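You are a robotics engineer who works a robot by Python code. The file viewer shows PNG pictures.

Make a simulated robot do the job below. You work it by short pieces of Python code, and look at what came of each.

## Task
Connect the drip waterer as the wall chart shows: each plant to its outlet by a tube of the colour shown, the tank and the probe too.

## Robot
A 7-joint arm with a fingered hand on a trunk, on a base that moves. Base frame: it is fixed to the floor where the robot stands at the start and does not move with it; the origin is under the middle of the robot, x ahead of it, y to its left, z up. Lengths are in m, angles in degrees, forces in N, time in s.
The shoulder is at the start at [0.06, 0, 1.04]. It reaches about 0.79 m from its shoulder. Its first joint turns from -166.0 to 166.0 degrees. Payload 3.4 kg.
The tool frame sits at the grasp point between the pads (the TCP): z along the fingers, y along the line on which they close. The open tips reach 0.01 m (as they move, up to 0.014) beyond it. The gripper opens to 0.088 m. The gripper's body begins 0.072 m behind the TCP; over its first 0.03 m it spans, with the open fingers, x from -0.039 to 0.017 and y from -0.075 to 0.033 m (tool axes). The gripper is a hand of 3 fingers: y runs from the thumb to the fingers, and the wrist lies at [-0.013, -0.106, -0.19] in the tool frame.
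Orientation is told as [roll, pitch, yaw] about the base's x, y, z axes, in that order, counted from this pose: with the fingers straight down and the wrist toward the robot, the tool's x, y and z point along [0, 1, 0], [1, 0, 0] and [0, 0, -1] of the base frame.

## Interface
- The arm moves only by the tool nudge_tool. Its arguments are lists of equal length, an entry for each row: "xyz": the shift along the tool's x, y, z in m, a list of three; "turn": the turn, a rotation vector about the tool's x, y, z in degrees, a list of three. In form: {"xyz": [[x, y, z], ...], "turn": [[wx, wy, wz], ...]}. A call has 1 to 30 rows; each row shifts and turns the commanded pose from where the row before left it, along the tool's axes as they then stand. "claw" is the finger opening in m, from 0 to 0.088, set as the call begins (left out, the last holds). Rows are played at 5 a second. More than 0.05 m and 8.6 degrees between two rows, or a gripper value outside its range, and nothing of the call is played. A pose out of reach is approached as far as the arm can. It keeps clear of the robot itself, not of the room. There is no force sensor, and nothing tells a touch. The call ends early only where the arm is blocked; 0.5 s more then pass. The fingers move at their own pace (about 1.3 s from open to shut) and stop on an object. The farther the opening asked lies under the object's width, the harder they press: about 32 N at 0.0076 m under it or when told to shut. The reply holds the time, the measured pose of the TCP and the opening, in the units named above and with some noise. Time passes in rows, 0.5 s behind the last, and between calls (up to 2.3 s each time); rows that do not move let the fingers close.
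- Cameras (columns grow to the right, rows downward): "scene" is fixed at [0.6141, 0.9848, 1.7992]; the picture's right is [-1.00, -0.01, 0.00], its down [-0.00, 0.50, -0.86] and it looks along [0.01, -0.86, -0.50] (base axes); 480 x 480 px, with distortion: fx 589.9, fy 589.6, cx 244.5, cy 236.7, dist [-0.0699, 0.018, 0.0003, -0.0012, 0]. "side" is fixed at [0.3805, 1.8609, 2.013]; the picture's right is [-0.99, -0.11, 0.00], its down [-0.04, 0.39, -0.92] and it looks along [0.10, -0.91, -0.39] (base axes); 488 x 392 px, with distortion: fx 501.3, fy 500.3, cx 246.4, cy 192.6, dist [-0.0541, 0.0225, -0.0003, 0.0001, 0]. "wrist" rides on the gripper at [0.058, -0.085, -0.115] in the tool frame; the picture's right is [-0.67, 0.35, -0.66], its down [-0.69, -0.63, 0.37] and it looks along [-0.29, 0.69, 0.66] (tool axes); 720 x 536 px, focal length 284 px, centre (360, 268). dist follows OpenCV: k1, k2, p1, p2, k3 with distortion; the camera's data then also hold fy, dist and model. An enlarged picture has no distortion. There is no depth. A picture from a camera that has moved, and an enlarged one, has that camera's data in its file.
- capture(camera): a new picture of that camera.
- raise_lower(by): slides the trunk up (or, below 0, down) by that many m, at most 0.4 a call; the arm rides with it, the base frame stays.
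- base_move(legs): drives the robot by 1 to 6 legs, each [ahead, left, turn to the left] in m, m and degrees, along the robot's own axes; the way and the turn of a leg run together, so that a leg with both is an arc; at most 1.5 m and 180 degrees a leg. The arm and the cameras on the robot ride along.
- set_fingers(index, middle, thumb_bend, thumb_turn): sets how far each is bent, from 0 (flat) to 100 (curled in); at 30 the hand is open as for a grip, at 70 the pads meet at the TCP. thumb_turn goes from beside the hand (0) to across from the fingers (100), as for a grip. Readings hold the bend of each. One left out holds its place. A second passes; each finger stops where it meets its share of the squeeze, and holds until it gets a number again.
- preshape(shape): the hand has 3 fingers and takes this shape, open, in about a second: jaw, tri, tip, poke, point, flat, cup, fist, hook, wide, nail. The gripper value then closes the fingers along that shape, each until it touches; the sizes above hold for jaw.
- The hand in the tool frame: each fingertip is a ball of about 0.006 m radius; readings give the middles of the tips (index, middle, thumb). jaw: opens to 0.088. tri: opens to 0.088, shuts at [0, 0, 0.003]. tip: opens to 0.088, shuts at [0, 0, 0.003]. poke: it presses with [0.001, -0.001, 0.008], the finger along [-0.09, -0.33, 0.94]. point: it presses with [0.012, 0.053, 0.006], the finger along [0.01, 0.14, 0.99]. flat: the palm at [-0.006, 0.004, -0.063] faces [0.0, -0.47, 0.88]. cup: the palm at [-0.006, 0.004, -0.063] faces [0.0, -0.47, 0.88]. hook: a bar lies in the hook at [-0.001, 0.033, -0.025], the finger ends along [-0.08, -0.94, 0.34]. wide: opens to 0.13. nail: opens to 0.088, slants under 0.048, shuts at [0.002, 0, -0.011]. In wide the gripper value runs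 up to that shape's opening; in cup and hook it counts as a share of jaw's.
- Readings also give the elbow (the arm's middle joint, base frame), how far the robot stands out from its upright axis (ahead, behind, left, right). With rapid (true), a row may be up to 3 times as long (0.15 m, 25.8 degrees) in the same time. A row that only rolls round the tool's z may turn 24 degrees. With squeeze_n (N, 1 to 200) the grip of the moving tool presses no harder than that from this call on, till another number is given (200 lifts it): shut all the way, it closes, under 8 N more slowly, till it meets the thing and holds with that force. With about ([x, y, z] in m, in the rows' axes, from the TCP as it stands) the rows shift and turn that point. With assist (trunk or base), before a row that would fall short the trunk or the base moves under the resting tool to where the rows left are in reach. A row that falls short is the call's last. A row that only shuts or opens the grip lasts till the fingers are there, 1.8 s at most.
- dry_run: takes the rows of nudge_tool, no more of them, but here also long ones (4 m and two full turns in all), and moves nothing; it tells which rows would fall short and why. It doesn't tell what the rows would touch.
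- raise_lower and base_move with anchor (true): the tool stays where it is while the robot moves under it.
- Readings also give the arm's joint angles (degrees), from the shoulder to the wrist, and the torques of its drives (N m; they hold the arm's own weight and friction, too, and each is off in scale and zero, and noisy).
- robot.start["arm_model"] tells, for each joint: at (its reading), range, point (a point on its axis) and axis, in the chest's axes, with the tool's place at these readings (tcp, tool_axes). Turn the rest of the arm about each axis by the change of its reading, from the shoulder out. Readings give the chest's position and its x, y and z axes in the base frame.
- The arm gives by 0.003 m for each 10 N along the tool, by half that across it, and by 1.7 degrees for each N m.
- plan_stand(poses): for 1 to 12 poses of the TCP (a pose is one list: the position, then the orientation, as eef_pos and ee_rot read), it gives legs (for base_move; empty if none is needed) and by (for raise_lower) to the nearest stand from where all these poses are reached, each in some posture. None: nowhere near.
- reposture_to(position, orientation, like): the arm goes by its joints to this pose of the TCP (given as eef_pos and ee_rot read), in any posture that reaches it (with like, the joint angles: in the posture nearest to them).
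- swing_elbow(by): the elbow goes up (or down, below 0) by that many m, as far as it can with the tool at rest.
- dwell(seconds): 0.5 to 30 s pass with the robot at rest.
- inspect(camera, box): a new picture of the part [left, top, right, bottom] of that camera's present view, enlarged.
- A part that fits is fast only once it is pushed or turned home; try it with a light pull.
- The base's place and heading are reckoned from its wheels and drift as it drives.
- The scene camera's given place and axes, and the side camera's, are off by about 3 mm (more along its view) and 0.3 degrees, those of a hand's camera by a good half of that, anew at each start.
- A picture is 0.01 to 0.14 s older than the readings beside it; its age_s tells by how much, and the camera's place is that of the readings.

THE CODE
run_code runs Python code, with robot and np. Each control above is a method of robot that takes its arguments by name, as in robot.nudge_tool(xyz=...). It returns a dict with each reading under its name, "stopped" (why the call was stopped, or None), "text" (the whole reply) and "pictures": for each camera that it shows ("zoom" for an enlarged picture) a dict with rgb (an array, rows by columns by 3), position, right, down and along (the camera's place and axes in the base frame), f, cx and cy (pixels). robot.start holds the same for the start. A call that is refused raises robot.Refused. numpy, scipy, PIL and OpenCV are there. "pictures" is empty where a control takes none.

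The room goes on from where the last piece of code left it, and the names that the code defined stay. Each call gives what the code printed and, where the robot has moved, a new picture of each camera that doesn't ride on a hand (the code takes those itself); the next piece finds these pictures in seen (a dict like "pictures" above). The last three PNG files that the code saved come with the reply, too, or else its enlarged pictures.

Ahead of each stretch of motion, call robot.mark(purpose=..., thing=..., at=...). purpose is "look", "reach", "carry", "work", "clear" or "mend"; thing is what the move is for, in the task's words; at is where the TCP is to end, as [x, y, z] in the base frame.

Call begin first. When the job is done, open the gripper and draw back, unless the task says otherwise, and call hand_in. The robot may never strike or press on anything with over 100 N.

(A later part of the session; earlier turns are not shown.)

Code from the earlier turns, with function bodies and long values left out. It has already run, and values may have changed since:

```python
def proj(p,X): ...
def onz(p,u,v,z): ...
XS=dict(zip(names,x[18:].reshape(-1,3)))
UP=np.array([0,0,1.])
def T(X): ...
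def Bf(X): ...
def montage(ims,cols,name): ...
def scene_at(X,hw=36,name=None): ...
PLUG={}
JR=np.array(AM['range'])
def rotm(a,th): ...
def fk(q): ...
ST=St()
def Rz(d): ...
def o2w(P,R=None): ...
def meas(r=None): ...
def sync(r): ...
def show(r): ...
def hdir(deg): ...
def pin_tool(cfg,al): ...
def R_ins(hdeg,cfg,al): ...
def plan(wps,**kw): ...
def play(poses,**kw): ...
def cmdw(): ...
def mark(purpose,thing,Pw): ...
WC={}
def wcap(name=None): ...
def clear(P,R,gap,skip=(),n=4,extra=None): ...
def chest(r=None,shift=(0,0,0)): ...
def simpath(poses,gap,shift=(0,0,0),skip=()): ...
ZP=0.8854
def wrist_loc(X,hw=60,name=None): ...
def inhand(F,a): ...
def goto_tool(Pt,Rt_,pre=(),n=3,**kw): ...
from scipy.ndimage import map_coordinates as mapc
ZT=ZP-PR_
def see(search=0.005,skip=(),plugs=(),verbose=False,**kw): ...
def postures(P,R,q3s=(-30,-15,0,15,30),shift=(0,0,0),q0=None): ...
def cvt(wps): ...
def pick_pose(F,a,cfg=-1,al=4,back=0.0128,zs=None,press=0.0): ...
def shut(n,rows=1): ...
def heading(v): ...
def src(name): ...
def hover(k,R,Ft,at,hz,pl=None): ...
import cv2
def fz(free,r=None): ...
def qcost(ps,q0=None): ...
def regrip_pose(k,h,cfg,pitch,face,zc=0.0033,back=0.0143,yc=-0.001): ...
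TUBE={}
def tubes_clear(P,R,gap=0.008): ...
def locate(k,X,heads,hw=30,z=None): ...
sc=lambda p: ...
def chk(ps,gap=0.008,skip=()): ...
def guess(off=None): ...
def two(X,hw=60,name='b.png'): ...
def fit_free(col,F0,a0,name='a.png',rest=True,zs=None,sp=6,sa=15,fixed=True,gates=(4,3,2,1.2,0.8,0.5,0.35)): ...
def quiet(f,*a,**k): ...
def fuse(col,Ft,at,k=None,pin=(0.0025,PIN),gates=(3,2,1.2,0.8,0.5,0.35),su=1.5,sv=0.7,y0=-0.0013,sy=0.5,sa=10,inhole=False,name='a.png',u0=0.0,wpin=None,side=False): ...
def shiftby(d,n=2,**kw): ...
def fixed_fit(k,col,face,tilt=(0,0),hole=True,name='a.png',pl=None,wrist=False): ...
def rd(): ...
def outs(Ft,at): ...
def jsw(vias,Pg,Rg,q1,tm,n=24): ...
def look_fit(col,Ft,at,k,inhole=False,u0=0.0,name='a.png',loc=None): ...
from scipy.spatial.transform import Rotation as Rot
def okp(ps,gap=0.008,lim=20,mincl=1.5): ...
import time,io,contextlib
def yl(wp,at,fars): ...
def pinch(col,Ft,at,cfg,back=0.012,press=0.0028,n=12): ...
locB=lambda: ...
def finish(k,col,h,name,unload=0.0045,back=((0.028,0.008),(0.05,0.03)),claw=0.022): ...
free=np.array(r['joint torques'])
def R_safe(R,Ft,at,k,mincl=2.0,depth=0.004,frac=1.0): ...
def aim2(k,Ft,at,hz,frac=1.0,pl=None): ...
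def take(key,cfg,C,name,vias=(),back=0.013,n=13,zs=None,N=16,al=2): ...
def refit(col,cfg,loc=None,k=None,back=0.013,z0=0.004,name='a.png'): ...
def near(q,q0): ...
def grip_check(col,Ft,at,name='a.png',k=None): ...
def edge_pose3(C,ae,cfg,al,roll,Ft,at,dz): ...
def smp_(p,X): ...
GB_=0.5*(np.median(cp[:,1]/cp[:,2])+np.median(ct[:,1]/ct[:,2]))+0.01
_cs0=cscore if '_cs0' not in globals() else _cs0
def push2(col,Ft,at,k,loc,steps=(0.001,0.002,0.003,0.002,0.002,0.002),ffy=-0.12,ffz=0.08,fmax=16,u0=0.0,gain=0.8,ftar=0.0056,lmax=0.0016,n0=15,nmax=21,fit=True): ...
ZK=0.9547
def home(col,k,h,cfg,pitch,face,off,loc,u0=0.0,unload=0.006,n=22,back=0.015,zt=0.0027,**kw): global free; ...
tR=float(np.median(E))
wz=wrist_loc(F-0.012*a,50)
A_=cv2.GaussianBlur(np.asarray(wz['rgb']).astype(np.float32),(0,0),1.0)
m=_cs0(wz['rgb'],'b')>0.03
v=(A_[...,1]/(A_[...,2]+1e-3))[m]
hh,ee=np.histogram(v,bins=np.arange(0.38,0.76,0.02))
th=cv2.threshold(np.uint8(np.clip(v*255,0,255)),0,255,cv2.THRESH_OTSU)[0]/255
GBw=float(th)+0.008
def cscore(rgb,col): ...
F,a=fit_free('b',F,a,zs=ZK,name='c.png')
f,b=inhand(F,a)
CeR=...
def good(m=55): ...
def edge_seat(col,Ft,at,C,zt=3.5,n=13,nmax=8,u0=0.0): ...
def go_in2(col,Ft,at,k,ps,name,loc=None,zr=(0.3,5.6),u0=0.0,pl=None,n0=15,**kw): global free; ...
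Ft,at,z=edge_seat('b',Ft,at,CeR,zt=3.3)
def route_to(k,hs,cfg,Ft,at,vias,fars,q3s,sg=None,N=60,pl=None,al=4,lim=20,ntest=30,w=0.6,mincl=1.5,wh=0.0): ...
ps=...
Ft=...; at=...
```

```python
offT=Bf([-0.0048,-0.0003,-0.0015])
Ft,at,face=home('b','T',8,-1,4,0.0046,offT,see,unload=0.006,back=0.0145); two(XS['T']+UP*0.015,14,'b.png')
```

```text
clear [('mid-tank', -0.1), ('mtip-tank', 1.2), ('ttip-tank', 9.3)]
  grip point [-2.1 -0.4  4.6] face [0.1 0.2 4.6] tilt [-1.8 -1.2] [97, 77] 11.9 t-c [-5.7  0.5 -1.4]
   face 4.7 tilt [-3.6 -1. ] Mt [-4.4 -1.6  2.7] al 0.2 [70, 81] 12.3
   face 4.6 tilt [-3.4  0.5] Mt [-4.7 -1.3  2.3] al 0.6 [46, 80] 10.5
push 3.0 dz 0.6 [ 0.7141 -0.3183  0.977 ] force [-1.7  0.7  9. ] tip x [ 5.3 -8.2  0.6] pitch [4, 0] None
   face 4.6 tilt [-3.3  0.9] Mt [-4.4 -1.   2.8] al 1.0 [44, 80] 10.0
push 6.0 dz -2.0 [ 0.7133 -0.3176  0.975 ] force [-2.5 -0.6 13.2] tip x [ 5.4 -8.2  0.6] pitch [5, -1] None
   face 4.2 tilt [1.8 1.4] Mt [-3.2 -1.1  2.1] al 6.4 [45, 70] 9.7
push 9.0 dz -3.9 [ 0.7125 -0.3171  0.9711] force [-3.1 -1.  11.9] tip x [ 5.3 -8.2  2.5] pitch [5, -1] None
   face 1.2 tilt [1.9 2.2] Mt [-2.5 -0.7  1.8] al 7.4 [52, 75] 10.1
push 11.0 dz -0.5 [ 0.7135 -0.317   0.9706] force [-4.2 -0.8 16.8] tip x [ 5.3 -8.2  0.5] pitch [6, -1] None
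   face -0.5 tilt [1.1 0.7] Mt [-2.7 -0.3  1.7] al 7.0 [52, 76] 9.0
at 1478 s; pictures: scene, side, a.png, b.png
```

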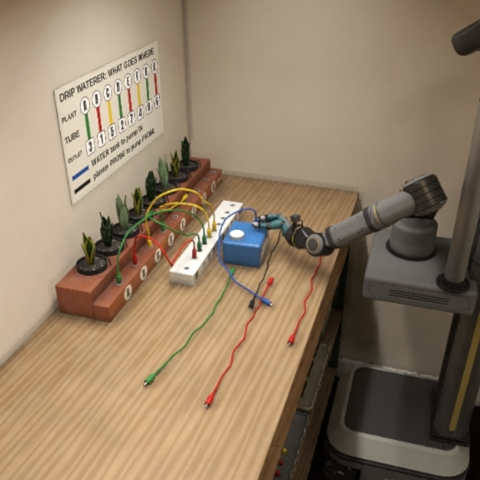

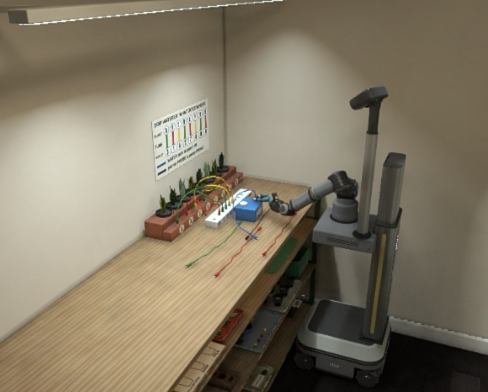

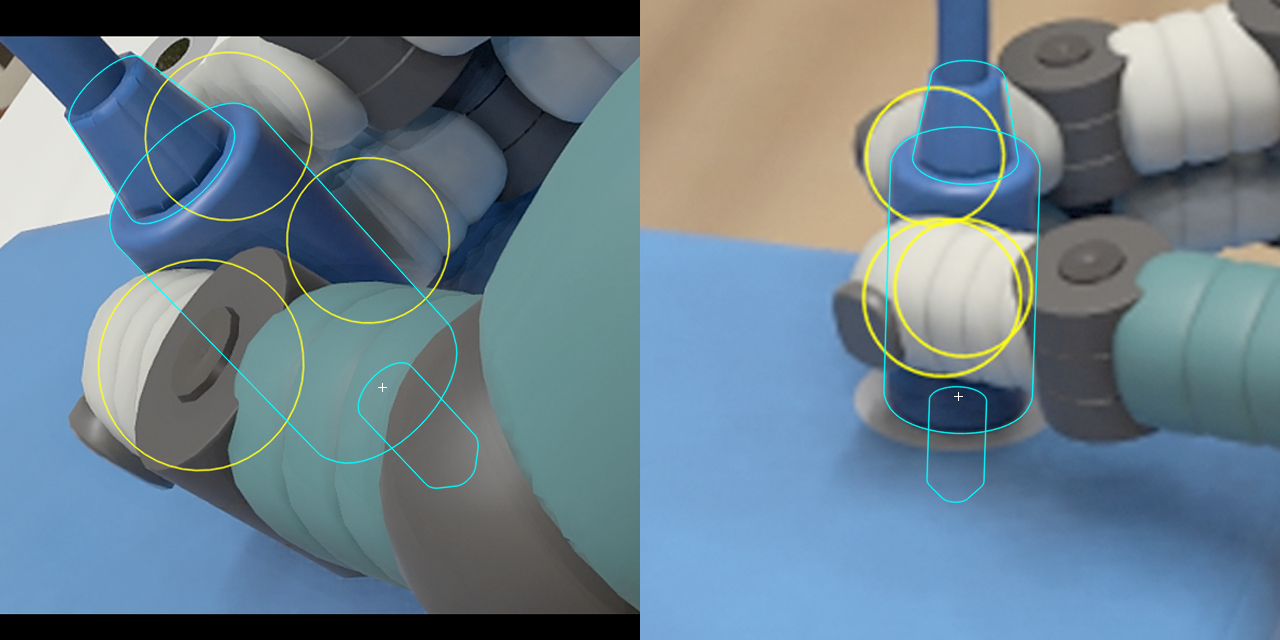

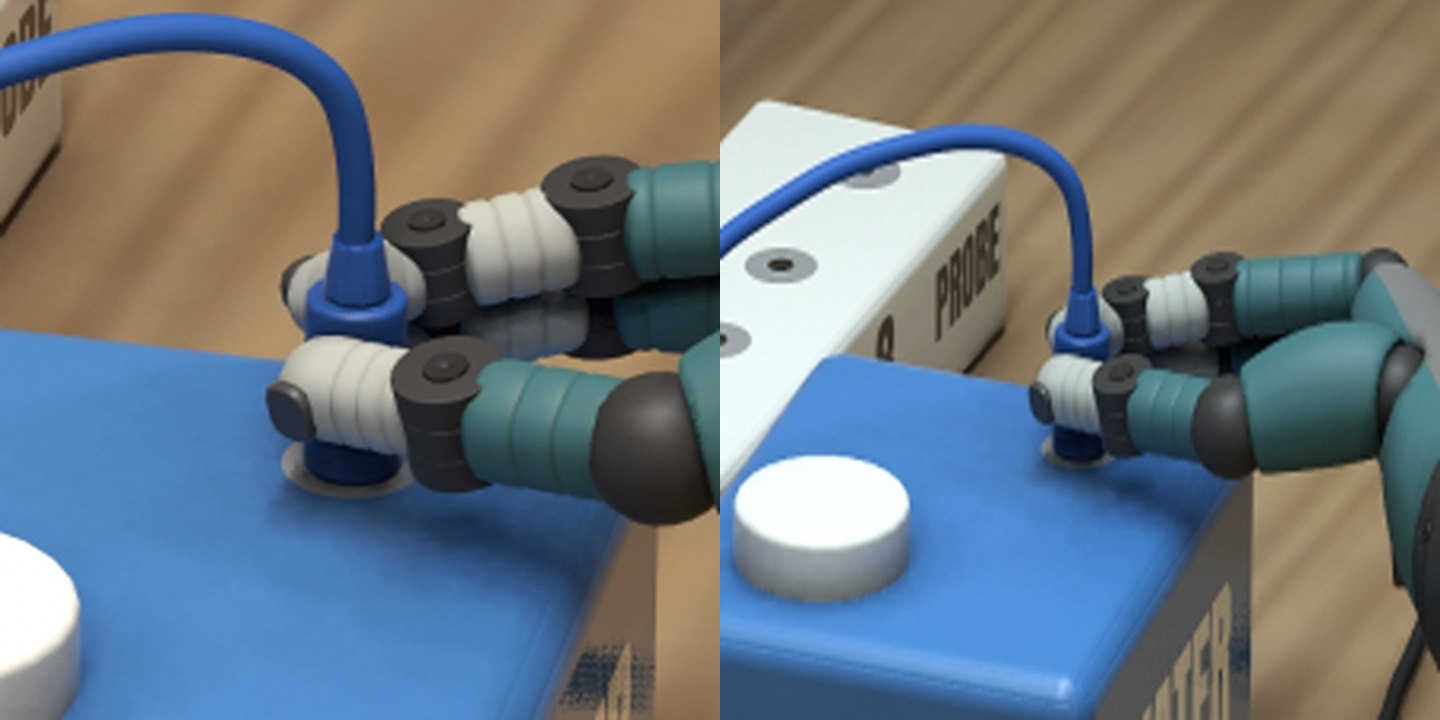

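```python
im=finish('T','b',8,'blue plug in the tank',unload=0.008,back=((0.028,0.01),(0.045,0.045))); WC['tankbg']=False; FOFF=Bf([-0.003,-0.0005,-0.001])
sp_=sc(robot.capture(camera='scene')['pictures']['scene']); print(T(onz(sp_,268,302,ZP))); i2=locate('ba',onz(sp_,268,302,ZP),[130,150,170,190],hw=10)
montage([im,i2],2,'a.png'); two(Bf([.66,-.12,.90]),52,'b.png'); wcap('c.png'); show(ST.last)
```

```text
unloaded [ 3.  -1.4 -4. ] pull dz 3.3 [  3.3  -0.  -10.8]
T face - socket [-0.13 -0.05 -0.48] tilt [ 1.  -0.5] [149] [0.04 0.35 0.21 0.6  0.44]
[ 0.6094 -0.0676  0.8854]
ba [ 0.6026 -0.0605  0.8852] yaw 148.9 pitch -0.8 [134] 7.4
t 1484.8 stopped None TCP(dtz) [ 0.6672 -0.3218  1.0189] off cmd mm [-4.4 -0.5 -1.9] deg [0.1 0.3 0.1] gap 0.0234
  q [69.1, -36.7, 112.8, 135.6, 97.9, -49.5, 59.1] tq [-0.16, 4.29, -2.27, -3.35, -0.19, -0.86, -0.03] elbow [ 0.2441 -0.2805  1.2465] tips [[0.0049, 0.0173, 0.0024], [-0.0096, 0.0164, 0.0037], [-0.0007, -0.0178, 0.002]] [60.0, 60.0, 59.0, 100.0]
at 1485 s; pictures: scene, side, a.png, b.png, c.png
```

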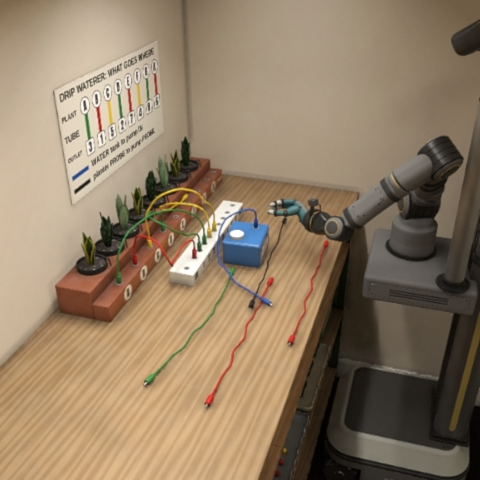

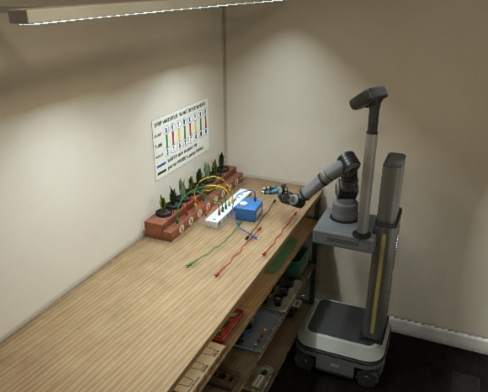

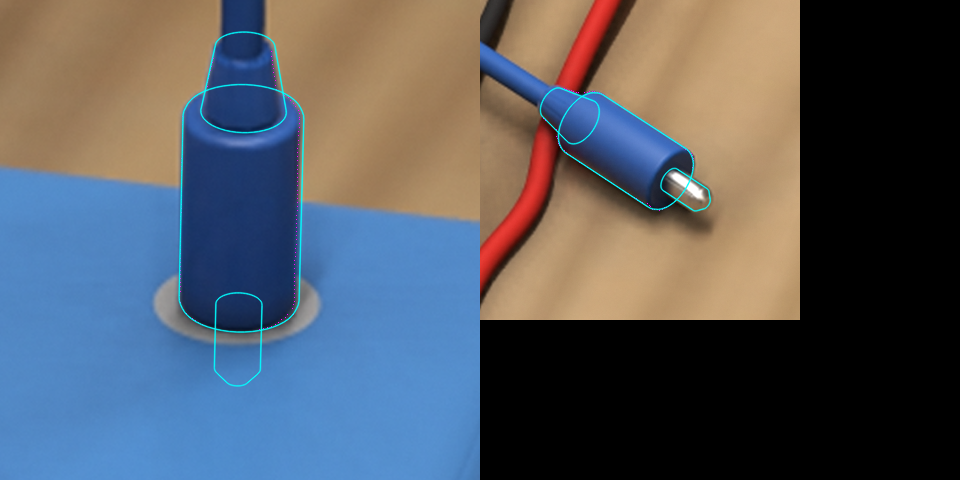

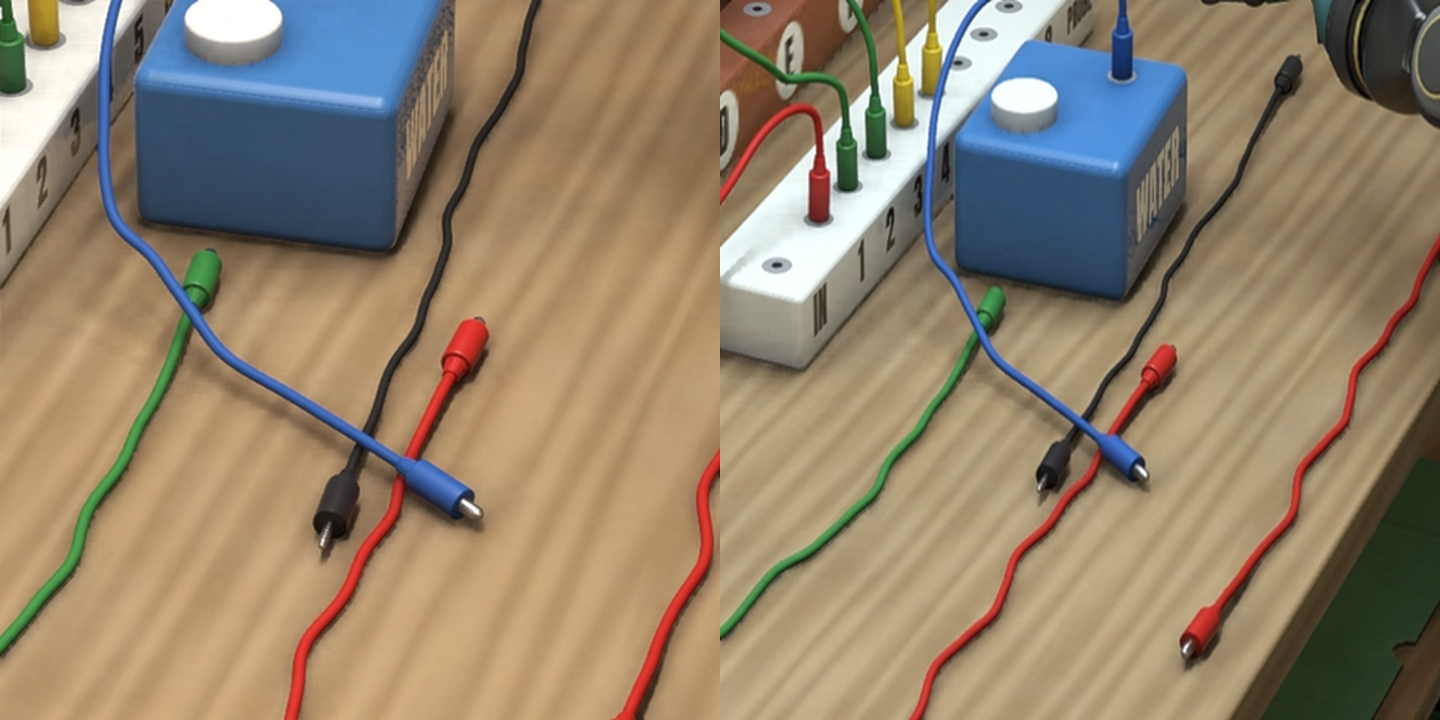

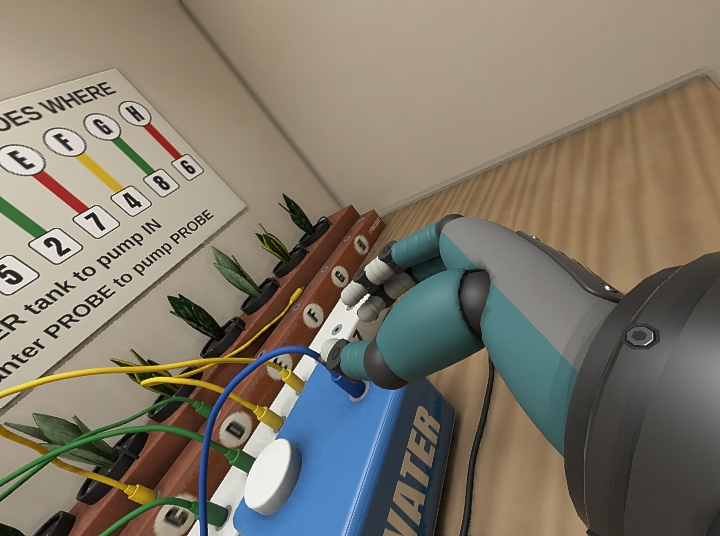

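```python
R00=np.array([[0,1,0],[1,0,0],[0,0,-1.]]).T
def to_read(P,R):
    M=Rz(ST.yaw); return (M.T@(P-ST.off)).tolist(),Rot.from_matrix(M.T@R@R00.T).as_euler('xyz',degrees=True).tolist()
print(to_read(*o2w(*meas())),ST.last['eef_pos'],ST.last['ee_rot'])
def jline(q1,gap=0.023,n=12,q0=None):
    c,Rc=chest(); q0=np.array(ST.last['joint angles'] if q0 is None else q0,float); o=[]
    for s in np.linspace(0,1,n+1):
        q=q0+(np.array(q1)-q0)*s; f=fk(q); P,R=c+Rc@f[0],Rc@f[1]; o.append((np.round(T(P),2).tolist(),clear(P,R,gap,n=1)[0],min(float(v) for k,n_,v in tubes_clear(P,R,gap))))
    return o
F,a=PLUG['ba']; Pk,Rk=pick_pose(F,a,cfg=1,al=3,back=0.0135); A=postures(Pk+UP*0.06,Rk,q3s=(-30,0,30)); print([np.round(q).astype(int).tolist() for q in A])
for h in (-20,-32,-45):
    P,R=regrip_pose('IN',h,1,9,0.006); print(h,clear(P,R,0.008,n=3),[np.round(q).astype(int).tolist() for q in postures(P,R,q3s=(-30,0,30))])
for q in A[:5]:
    o=jline(q); print(np.round(q).astype(int).tolist(),[x[0] for x in o[::2]],min((x[1] for x in o),key=lambda v:v[1]),min(x[2] for x in o))
p=scene_at(F-0.02*a,12); s=cscore(p['rgb'],'r'); yv=np.cross(-UP,a); yv/=np.linalg.norm(yv)
for y_ in (-0.02,-0.014,0.012,0.016,0.02,0.026):
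    ss=np.arange(-0.01,0.05,0.0005); U=np.array([proj(p,np.r_[(F-s_*a+y_*yv)[:2],ZT+0.0025]) for s_ in ss]); v=mapc(s,[U[:,1],U[:,0]],order=1)>0; print('y',y_,'red tube at s',np.round(ss[v].mean()*1000,1) if v.any() else None)
print(src('tubes_clear')); print({k:np.shape(v) for k,v in TUBE.items()}); print(src('tube_all'))
```

```text
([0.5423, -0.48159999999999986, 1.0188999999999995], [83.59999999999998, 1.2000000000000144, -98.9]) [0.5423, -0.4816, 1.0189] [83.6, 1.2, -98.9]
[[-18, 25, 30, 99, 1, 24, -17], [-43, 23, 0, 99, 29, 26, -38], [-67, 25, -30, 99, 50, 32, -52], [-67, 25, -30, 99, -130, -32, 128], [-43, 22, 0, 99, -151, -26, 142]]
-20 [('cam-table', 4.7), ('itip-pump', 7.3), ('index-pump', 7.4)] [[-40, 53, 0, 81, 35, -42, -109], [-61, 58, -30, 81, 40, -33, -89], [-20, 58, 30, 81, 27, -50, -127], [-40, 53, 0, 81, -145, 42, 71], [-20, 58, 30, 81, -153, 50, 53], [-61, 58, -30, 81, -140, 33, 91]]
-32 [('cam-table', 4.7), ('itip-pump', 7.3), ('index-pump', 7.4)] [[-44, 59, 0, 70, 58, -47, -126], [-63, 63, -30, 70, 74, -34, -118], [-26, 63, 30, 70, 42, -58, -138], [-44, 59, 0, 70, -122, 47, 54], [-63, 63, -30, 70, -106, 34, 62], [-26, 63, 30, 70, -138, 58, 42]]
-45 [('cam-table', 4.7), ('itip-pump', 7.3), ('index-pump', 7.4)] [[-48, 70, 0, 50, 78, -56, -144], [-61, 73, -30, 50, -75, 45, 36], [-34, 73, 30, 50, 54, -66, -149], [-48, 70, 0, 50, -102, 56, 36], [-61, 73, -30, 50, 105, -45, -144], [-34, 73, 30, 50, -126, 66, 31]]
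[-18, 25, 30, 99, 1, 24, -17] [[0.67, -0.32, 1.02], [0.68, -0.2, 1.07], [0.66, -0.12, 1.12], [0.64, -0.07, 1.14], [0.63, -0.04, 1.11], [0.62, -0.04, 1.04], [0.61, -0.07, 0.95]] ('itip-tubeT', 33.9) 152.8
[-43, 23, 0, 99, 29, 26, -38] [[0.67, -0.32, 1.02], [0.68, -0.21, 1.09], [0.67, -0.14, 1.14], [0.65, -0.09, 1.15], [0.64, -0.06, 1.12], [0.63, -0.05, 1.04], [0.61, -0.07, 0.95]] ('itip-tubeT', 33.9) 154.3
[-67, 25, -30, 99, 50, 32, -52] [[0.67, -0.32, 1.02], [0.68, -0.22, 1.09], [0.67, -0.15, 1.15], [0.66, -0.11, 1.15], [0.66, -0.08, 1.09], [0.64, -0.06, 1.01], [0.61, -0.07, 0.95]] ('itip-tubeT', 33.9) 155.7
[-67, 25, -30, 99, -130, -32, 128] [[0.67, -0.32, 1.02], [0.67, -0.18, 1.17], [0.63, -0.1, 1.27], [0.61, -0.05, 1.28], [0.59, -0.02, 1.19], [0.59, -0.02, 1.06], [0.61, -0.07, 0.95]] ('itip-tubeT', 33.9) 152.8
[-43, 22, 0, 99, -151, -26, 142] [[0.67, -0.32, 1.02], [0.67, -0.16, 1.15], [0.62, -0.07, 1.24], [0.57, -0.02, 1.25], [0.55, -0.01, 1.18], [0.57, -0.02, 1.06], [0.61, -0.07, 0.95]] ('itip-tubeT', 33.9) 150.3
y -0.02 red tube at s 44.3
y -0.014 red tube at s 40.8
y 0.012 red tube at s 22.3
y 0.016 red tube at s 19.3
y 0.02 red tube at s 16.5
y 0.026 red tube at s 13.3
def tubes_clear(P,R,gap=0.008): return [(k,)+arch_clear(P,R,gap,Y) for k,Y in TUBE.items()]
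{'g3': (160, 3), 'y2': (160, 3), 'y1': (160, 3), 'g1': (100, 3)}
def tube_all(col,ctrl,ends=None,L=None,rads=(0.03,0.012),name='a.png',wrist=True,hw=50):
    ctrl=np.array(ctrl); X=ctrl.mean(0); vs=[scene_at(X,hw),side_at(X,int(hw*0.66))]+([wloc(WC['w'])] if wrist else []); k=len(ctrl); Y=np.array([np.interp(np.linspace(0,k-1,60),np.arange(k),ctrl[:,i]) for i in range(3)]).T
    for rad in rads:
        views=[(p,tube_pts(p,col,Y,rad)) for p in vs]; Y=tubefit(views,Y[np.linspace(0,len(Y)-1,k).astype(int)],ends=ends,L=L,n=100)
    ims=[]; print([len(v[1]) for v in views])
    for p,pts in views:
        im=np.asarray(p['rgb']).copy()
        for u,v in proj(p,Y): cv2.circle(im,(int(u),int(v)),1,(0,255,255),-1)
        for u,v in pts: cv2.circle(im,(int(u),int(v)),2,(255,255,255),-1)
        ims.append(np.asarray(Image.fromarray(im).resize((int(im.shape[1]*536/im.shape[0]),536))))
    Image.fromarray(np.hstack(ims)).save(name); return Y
at 1485 s; pictures: 6833_zoom.png
```

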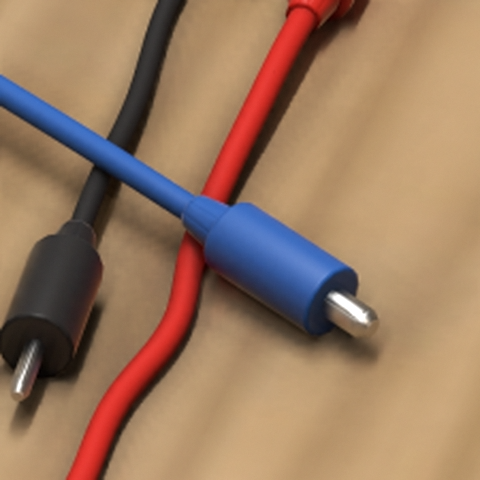

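```python
def repost(P,R,like):
    p_,o_=to_read(P,R); r=robot.reposture_to(position=p_,orientation=o_,like=[float(x) for x in like]); sync(r); print('reposture',r['stopped'],r['joint angles'],np.round(T(o2w(*meas())[0]-P)*1000,1)); return r
def low_pinch(col,Ft,at,cfg,back,n=13,press=0.003,zc=0.0043):
    Pw,Rw=WC['tool']; M=Ft-back*at; e=Rw@np.array([M[0]+0.002,M[1]+0.0008,0])+Rw[:,2]*(M[2]-zc); Pc,Rc=cmdw(); yaw=np.arctan2(at[1]*cfg,abs(at[0])); R2=rotm(Rw[:,2],yaw)@Rc if abs(yaw)>0.03 else Rc
    r=quiet(play,plan([(Pc+e*[1,1,0],R2,1.5),(Pc+e-UP*press,R2,2)])); print('down',rd(),np.round((rd()-T(cmdw()[0]))*1000,1),r['stopped'])
    quiet(shut,7); quiet(shut,10); Pc,Rc=cmdw(); quiet(play,plan([(Pc+UP*0.006,Rc,2)])); quiet(play,plan([(Pc+UP*0.018,Rc,2)]),claw=0.0,squeeze_n=n)
    return grip_check(col,np.array([cfg*back-0.002,-0.0007,0.005]),pin_tool(cfg,0))
F,a=PLUG['ba']; Pk,Rk=pick_pose(F,a,cfg=1,al=3,back=0.013); mark('reach','blue plug for pump IN',Pk)
r=repost(Pk+UP*0.05+a*0.0125,Rk,A[0]); see(); print(len(WC['obs'])); FOFF=WC['tool'][0]-cmdw()[0]
r=quiet(goto_tool,Pk+UP*0.02+a*0.0125,Rk,n=3); quiet(guess); F,a=fit_free('b',F,a,name='c.png'); f,b=inhand(F,a); print(np.round(f*1000,1),np.round(b,3))
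if WC['ne'][0]>55:
    Pw,Rw=WC['tool']; M=f-0.013*b; e=Rw@np.array([M[0]+0.002,M[1]+0.0008,0])+Rw[:,2]*(M[2]-0.0043); Pc,Rc=cmdw(); ah=a*[1,1,0]
    r=quiet(play,plan([(Pc+e+ah*0.0125+UP*0.008,Rc,1.5),(Pc+e+ah*0.0125+UP*0.0012,Rc,2),(Pc+e+UP*0.0012,Rc,3)]),claw=0.022,squeeze_n=20); quiet(guess)
    F,a=fit_free('b',F,a,name='b.png'); f,b=inhand(F,a); print(np.round(f*1000,1),np.round(b,3))
    if WC['ne'][0]>45 and abs(f[0]-0.011)<0.008 and abs(f[1])<0.005: Ft,at,z,al_=low_pinch('b',f,b,1,0.013)
```

```text
reposture None [-19.8, 25.6, 29.4, 100.6, -0.3, 21.2, -14.9] [-0.  -0.  -1.9]
loc [] cost 0 tool-reading mm [ 0.7 -1.9  0. ] tool-cmd [ 0.7 -1.9  0. ] sd [1. 1. 1.] rot [0. 0. 0.]
0
[ 0.6028 -0.0627  0.884 ] head 150.6 slope 2.5 [56, 74] 24.3 [0.1  0.11 0.17 0.71 0.55]
[-3.9 -1.6 25.9] [ 0.995 -0.034  0.091]
[ 0.6037 -0.0628  0.8843] head 152.1 slope 2.2 [116, 80] 16.4 [0.07 0.07 0.05 0.19 0.35]
[10.1 -0.9  6.4] [ 0.994 -0.06   0.086]
down [ 0.6136 -0.065   0.8917] [0.3 0.3 5.6] None
  t 1497.0 z 4.55 al 7.1 ay -0.14 face x 9.5 out [1.1 1.7 2.6] n [66, 42] gap 0.0104
at 1497 s; pictures: scene, side, c.png, b.png, a.png
```

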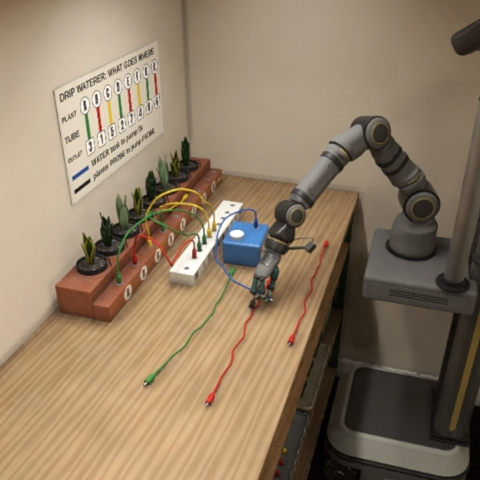

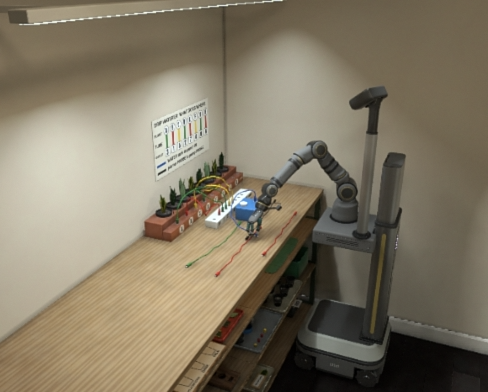

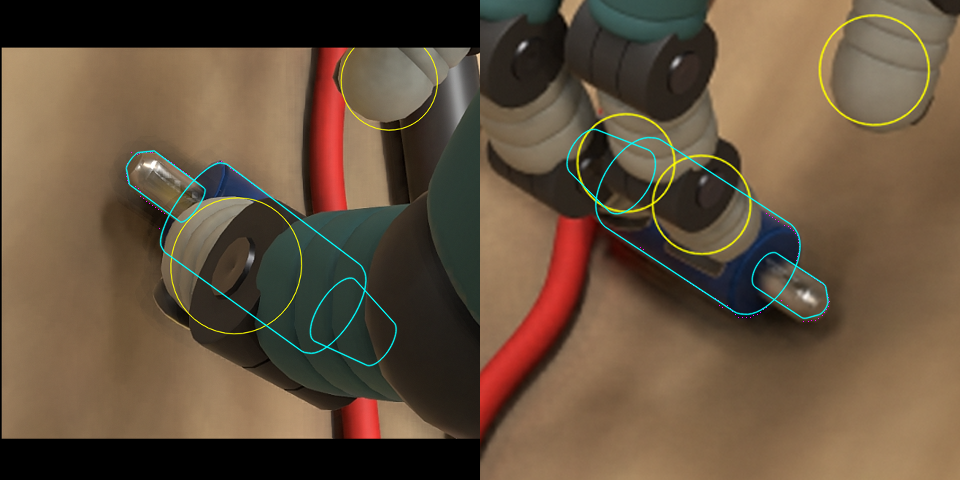

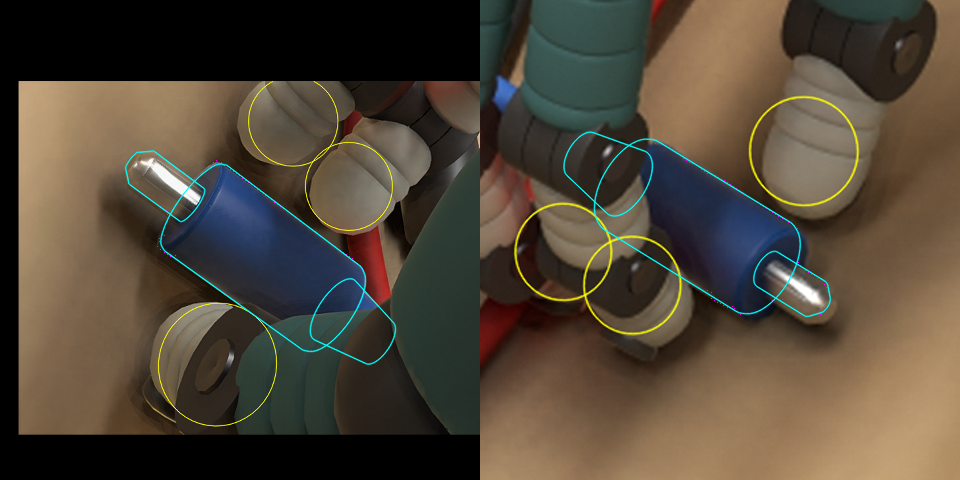

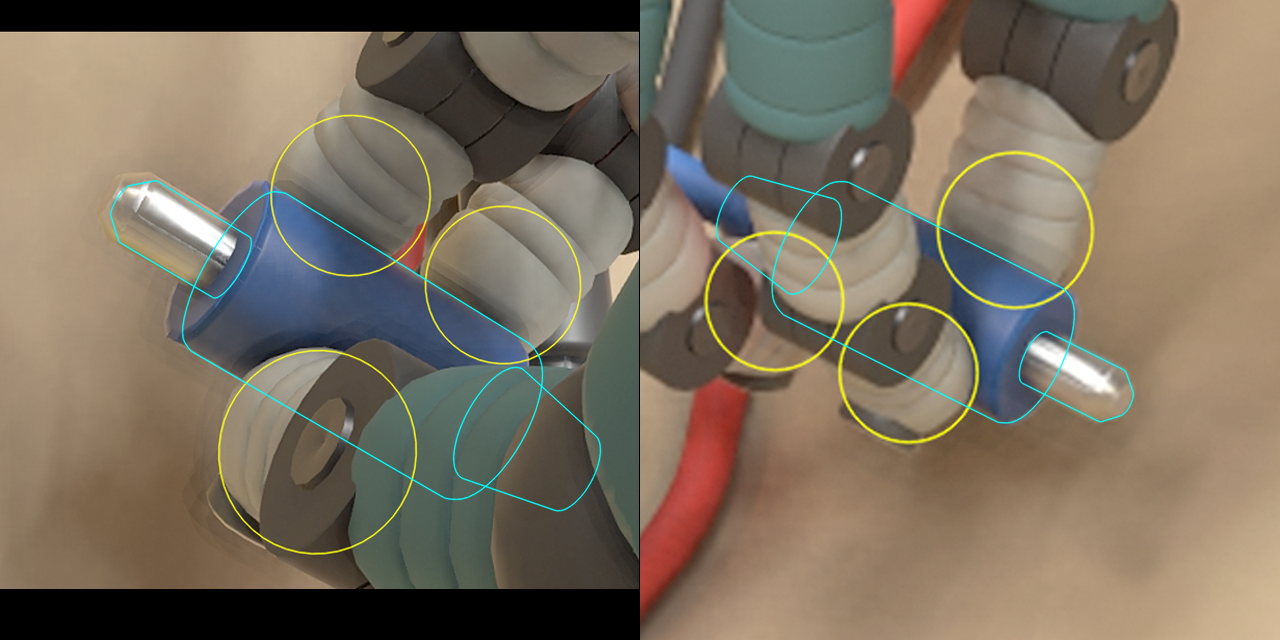

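```python
print(ST.last['fingertips']); r=shiftby(UP*0.008,1.5,claw=0.0,squeeze_n=14); Ft,at=quiet(refit,'b',1,name='c.png'); z=(Ft-0.012*at)[2]*1000; print(np.round((Ft-0.012*at)*1000,1),np.round(at,3),WC['ne'],ST.last['fingertips'],ST.last['finger_gap'])
if good() and 1<z<5.2:
    ps=route_to('IN',(-22,-30,-15),1,Ft,at,[(0.2,Bf([.625,-.058,.955])),(0.5,Bf([.70,-.04,.99])),(0.85,Bf([.83,-.094,.966]))],[Bf([.76,-.15,ZP]),Bf([.78,-.22,ZP]),Bf([.77,-.3,ZP])],(0,25),sg=-1)
    if ps: Ft,at,face=go_in2('b',Ft,at,'IN',ps,'blue plug into pump IN',ftar=0.005); two(XS['IN']+UP*0.015,14,'b.png')
```

```text
[[0.0045, 0.01, 0.0041], [-0.0095, 0.0121, 0.0018], [-0.0013, -0.0101, 0.0019]]
[-2.1  1.   4.7] [ 0.977 -0.162  0.139] [65, 45] [[0.0045, 0.01, 0.0041], [-0.0095, 0.0121, 0.0018], [-0.0013, -0.0101, 0.0019]] 0.0104
[(-15, [-20, 53, 25, 85, 20, -46, -110]), (-15, [-38, 50, 0, 85, 24, -41, -93]), (-22, [-23, 55, 25, 81, 31, -50, -118]), (-22, [-41, 52, 0, 81, 38, -43, -104]), (-30, [-28, 59, 25, 74, 42, -55, -125]), (-30, [-44, 56, 0, 74, 53, -47, -115])]
h -15 cost 0.84 rot 98 17.1 s end clear [('cam-table', -0.1), ('itip-pump', 4.8), ('thumb-pump', 5.5)]
plug [(162, 8), (162, 10), (158, 11), (160, 22), (159, 33), (156, 43), (149, 53), (137, 63), (130, 72), (140, 80), (-167, 85), (-165, 84)]
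out [ 0.28  0.29  0.29  0.32  0.31  0.28  0.22  0.15  0.06 -0.02 -0.07 -0.07]
qcost (np.float64(7.745824548888743), np.float64(318.15237009558825), np.float64(2.144252082035215), 8.339331988732047e-05, [-49, 51, -14, 85, 24, -39, -83])
sim (18, [('cam-table', 10.1), ('itip-pump', 15.4), ('thumb-pump', 16.0), ('ttip-pump', 16.8), ('mtip-table', 31.9)], [-49, 51, -14, 85, 24, -39, -83], 0.0001)
tubes {'g3': ('thumb', 111.7), 'y2': ('thumb', 150.2), 'y1': ('ttip', 138.0), 'g1': ('thumb', 72.3)}
  tip [-0.47  1.15  6.5 ] tilt [-6.8 -1.3] Mt [-1.5  0.8  5.3] al 6.9 [73, 46] 9.6 t-c [-0.9 -0.6  1.7] gap 0.0097
  tip [-0.47  1.16  6.5 ] tilt [-6.8 -1.3] Mt [-1.5  0.8  5.2] al 6.8 [72, 46] 9.2 t-c [-0.9 -0.6  1.7] gap 0.0097
  tip [-1.29  0.51  1.28] tilt [-7.8 -3.7] Mt [-1.5  0.8  5. ] al 5.6 [69, 47] 14.0 t-c [-1.4  0.5  0.2] gap 0.0096
  mouth [ 0.8461 -0.1072  0.9398] [0.9 0.2 2.4]
   face 7.3 tilt [-8.  -3.1] Mt [-0.6  1.1  5.4] al 5.3 [27, 47] 4.7
push 1.0 n 15.0 dz -0.5 [ 0.8457 -0.1076  0.9393] force [-1.2 -0.5  4.8] tip x [ 6.2 -8.3 -0.5] pitch [12, 6] None
   face 6.4 tilt [-7.5 -2.2] Mt [-0.7  1.1  5.5] al 5.8 [25, 47] 4.5
push 3.0 n 15.0 dz -1.4 [ 0.8442 -0.108   0.9379] force [2.4 1.  6.9] tip x [ 6.  -8.3 -0.1] pitch [13, 6] None
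   face 5.9 tilt [-2.8 -0.2] Mt [-2.1  1.9  5.6] al 10.0 [28, 49] 8.8
push 6.0 n 21.0 dz -4.0 [ 0.8388 -0.1072  0.9339] force [-2.8  3.2 -0.2] tip x [  7.  -11.   -0.3] pitch [13, 6] None
   face 6.6 tilt [ 6.3 -1.9] Mt [-4.9  2.7  5.9] al 20.1 [9, 0] 2.4
at 1508 s; pictures: scene, side, c.png, a.png, b.png
```

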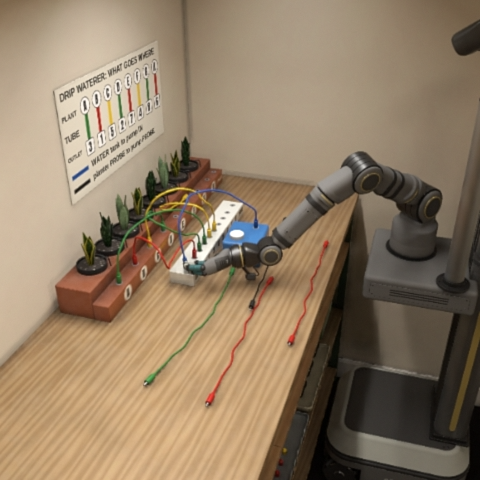

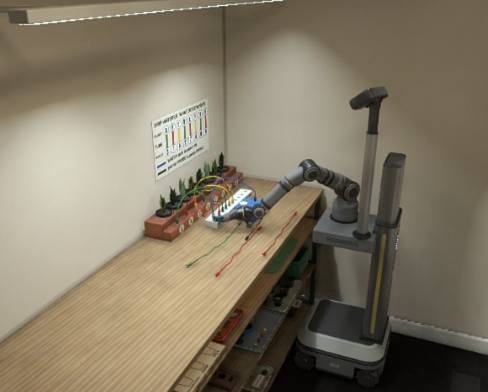

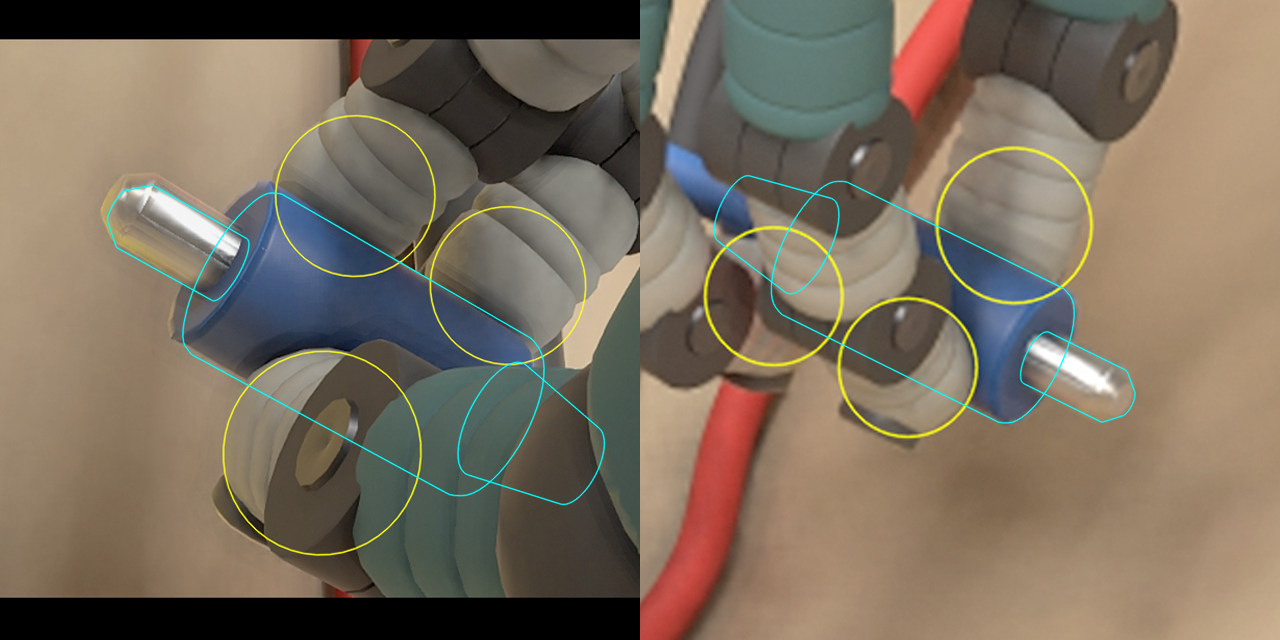

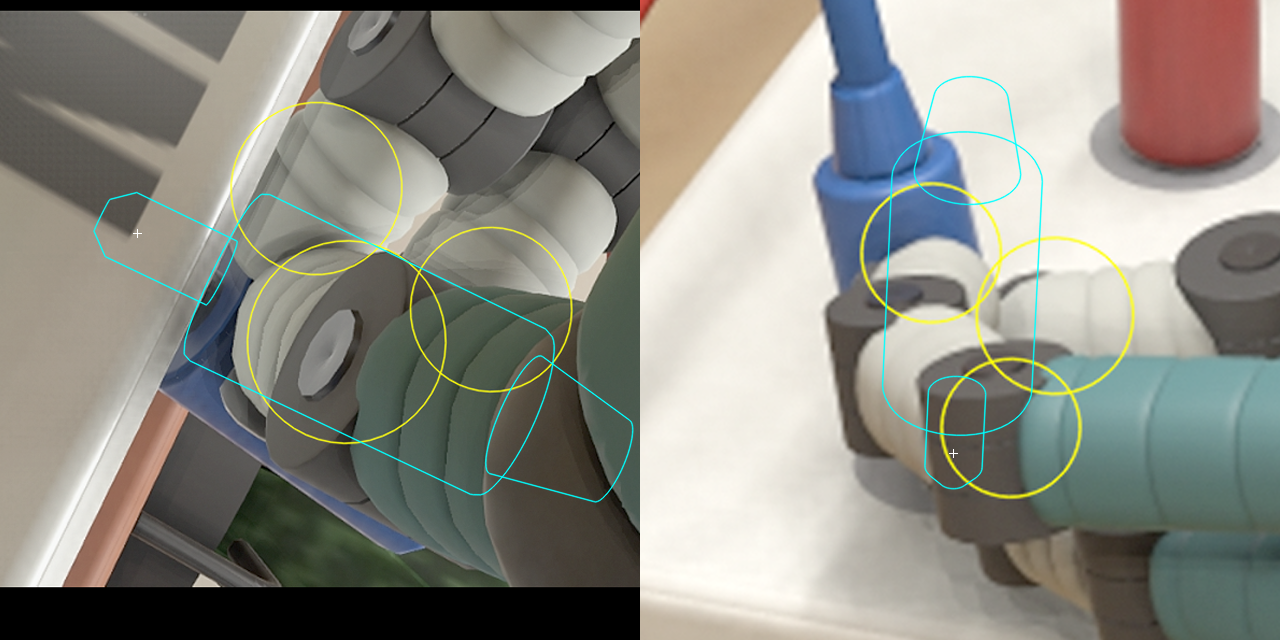

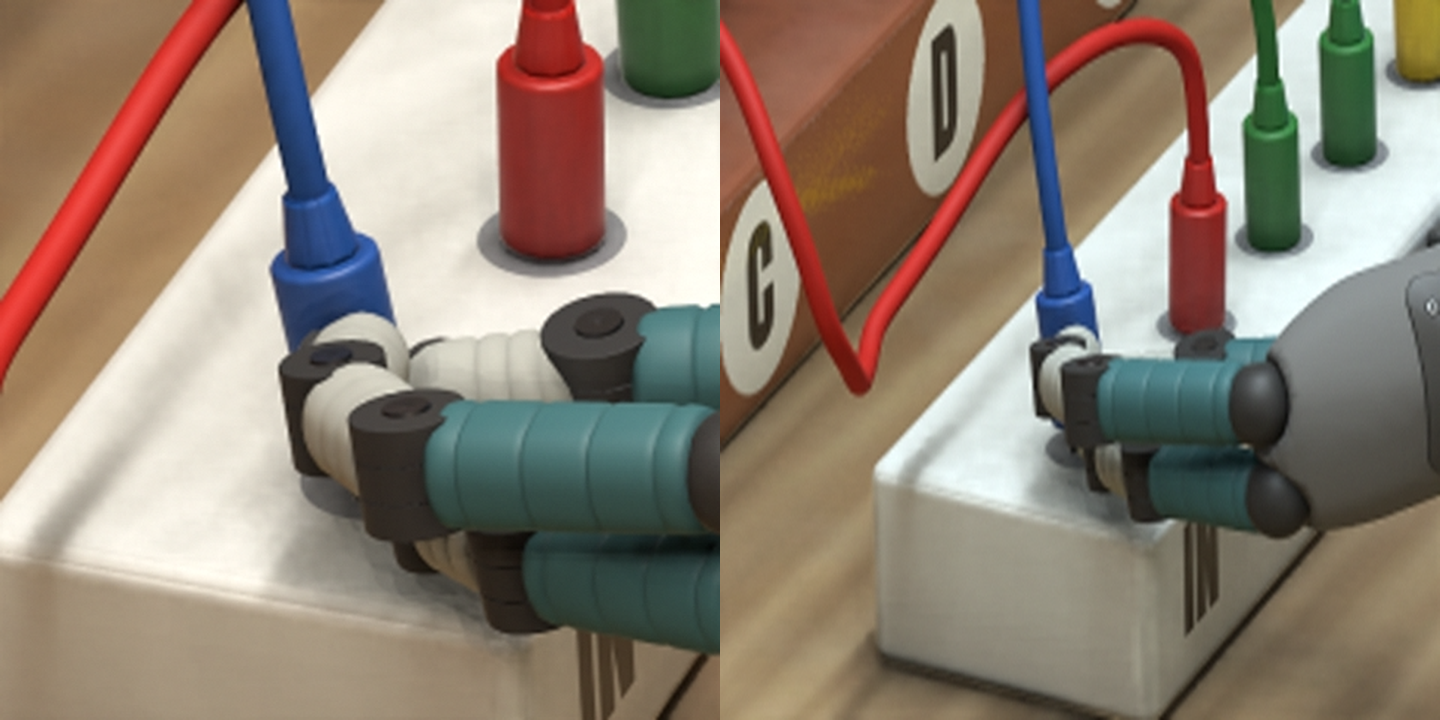

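```python
print(src('fixed_fit'))
def regrip_lean(col,k,h,cfg,pitch,F,a,off,loc,back=0.015,zc=0.0027,pre=0.0,u0=0.0):
    global free
    Pc,Rc=cmdw(); Rg=R_ins(h,cfg,pitch); y=Rg[:,1]; Rg=rotm(Rg[:,2],np.arcsin(np.clip(a@y,-1,1))*cfg)@Rg; Pg=F-back*a-Rg@np.array([-0.002,-0.0005,zc]); print('  clear',clear(Pg,Rg,0.022,n=3),'plug in tool',np.round(Rg.T@a,2))
    r=quiet(play,plan([(Pc-Rc[:,2]*0.0015,Rc,3),(Pg-off-Rg[:,2]*0.006,Rg,3),(Pg-off,Rg,2)]),claw=0.023,squeeze_n=7); free=np.array(r['joint torques']); quiet(loc)
    Ft,at=inhand(F,a); Ft,at=quiet(fuse,col,Ft,at,k=k,gates=(2.5,2,1.5,1.2,0.8,0.5,0.35),wpin=False,sy=3,sv=1.5,inhole=True,u0=u0); Pw,Rw=WC['tool']; G=Ft-back*at
    print('  grip point',np.round(G*1000,1),'face',np.round(T(Pw+Rw@Ft-XS[k])*1000,1),'tilt',np.round(np.degrees(T(Rw@at)[:2]),1),WC['ne'],round(WC['so'].cost,1),'t-c',np.round(T(Pw-cmdw()[0])*1000,1)); return Ft,at,Rw@(G-[-0.002,-0.0008,zc])
quiet(see); best=None
for tl in ((-12,0),(-12,6),(-12,-6)):
    F,a=fixed_fit('IN','b',0.006,tl,name='c.png'); s_=sum(WC['ne'])-2*WC['so'].cost
    if best is None or s_>best[0]: best=(s_,F,a)
F,a=best[1:]; print(T(F-XS['IN'])*1000,np.degrees(T(a)[:2]))
if np.hypot(a[0],a[1])<0.33 and 0.003<(F-XS['IN'])[2]<0.008:
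    mark('mend','blue plug in pump IN',F-a*0.015); Ft,at,e=regrip_lean('b','IN',-15,1,18,F,a,Bf([-0.0012,0.0002,0.0003]),see); two(XS['IN']+UP*0.015,14,'b.png')
```

```text
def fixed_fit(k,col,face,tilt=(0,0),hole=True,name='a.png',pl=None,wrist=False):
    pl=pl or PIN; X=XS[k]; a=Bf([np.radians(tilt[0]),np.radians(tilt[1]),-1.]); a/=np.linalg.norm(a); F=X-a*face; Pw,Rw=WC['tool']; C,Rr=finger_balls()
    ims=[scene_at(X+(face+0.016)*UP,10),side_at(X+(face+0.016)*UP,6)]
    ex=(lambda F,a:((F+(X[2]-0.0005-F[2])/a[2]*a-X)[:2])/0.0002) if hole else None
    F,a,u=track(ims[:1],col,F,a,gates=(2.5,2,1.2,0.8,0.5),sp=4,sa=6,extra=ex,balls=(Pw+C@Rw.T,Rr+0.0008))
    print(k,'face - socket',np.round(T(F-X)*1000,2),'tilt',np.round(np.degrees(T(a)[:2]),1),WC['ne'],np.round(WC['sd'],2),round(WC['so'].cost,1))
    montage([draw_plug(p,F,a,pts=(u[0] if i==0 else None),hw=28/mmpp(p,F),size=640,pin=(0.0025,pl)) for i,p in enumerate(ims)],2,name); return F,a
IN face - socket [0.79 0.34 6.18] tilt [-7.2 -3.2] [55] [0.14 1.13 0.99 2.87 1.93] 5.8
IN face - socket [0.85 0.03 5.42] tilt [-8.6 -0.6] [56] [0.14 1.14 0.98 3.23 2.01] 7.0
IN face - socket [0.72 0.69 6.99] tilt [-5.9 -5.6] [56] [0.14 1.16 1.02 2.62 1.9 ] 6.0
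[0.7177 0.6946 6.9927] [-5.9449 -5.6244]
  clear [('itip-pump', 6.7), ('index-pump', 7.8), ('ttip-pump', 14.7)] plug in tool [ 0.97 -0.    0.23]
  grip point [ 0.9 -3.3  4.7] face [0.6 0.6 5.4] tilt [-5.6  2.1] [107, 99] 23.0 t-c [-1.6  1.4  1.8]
at 1511 s; pictures: scene, side, c.png, a.png, b.png
```

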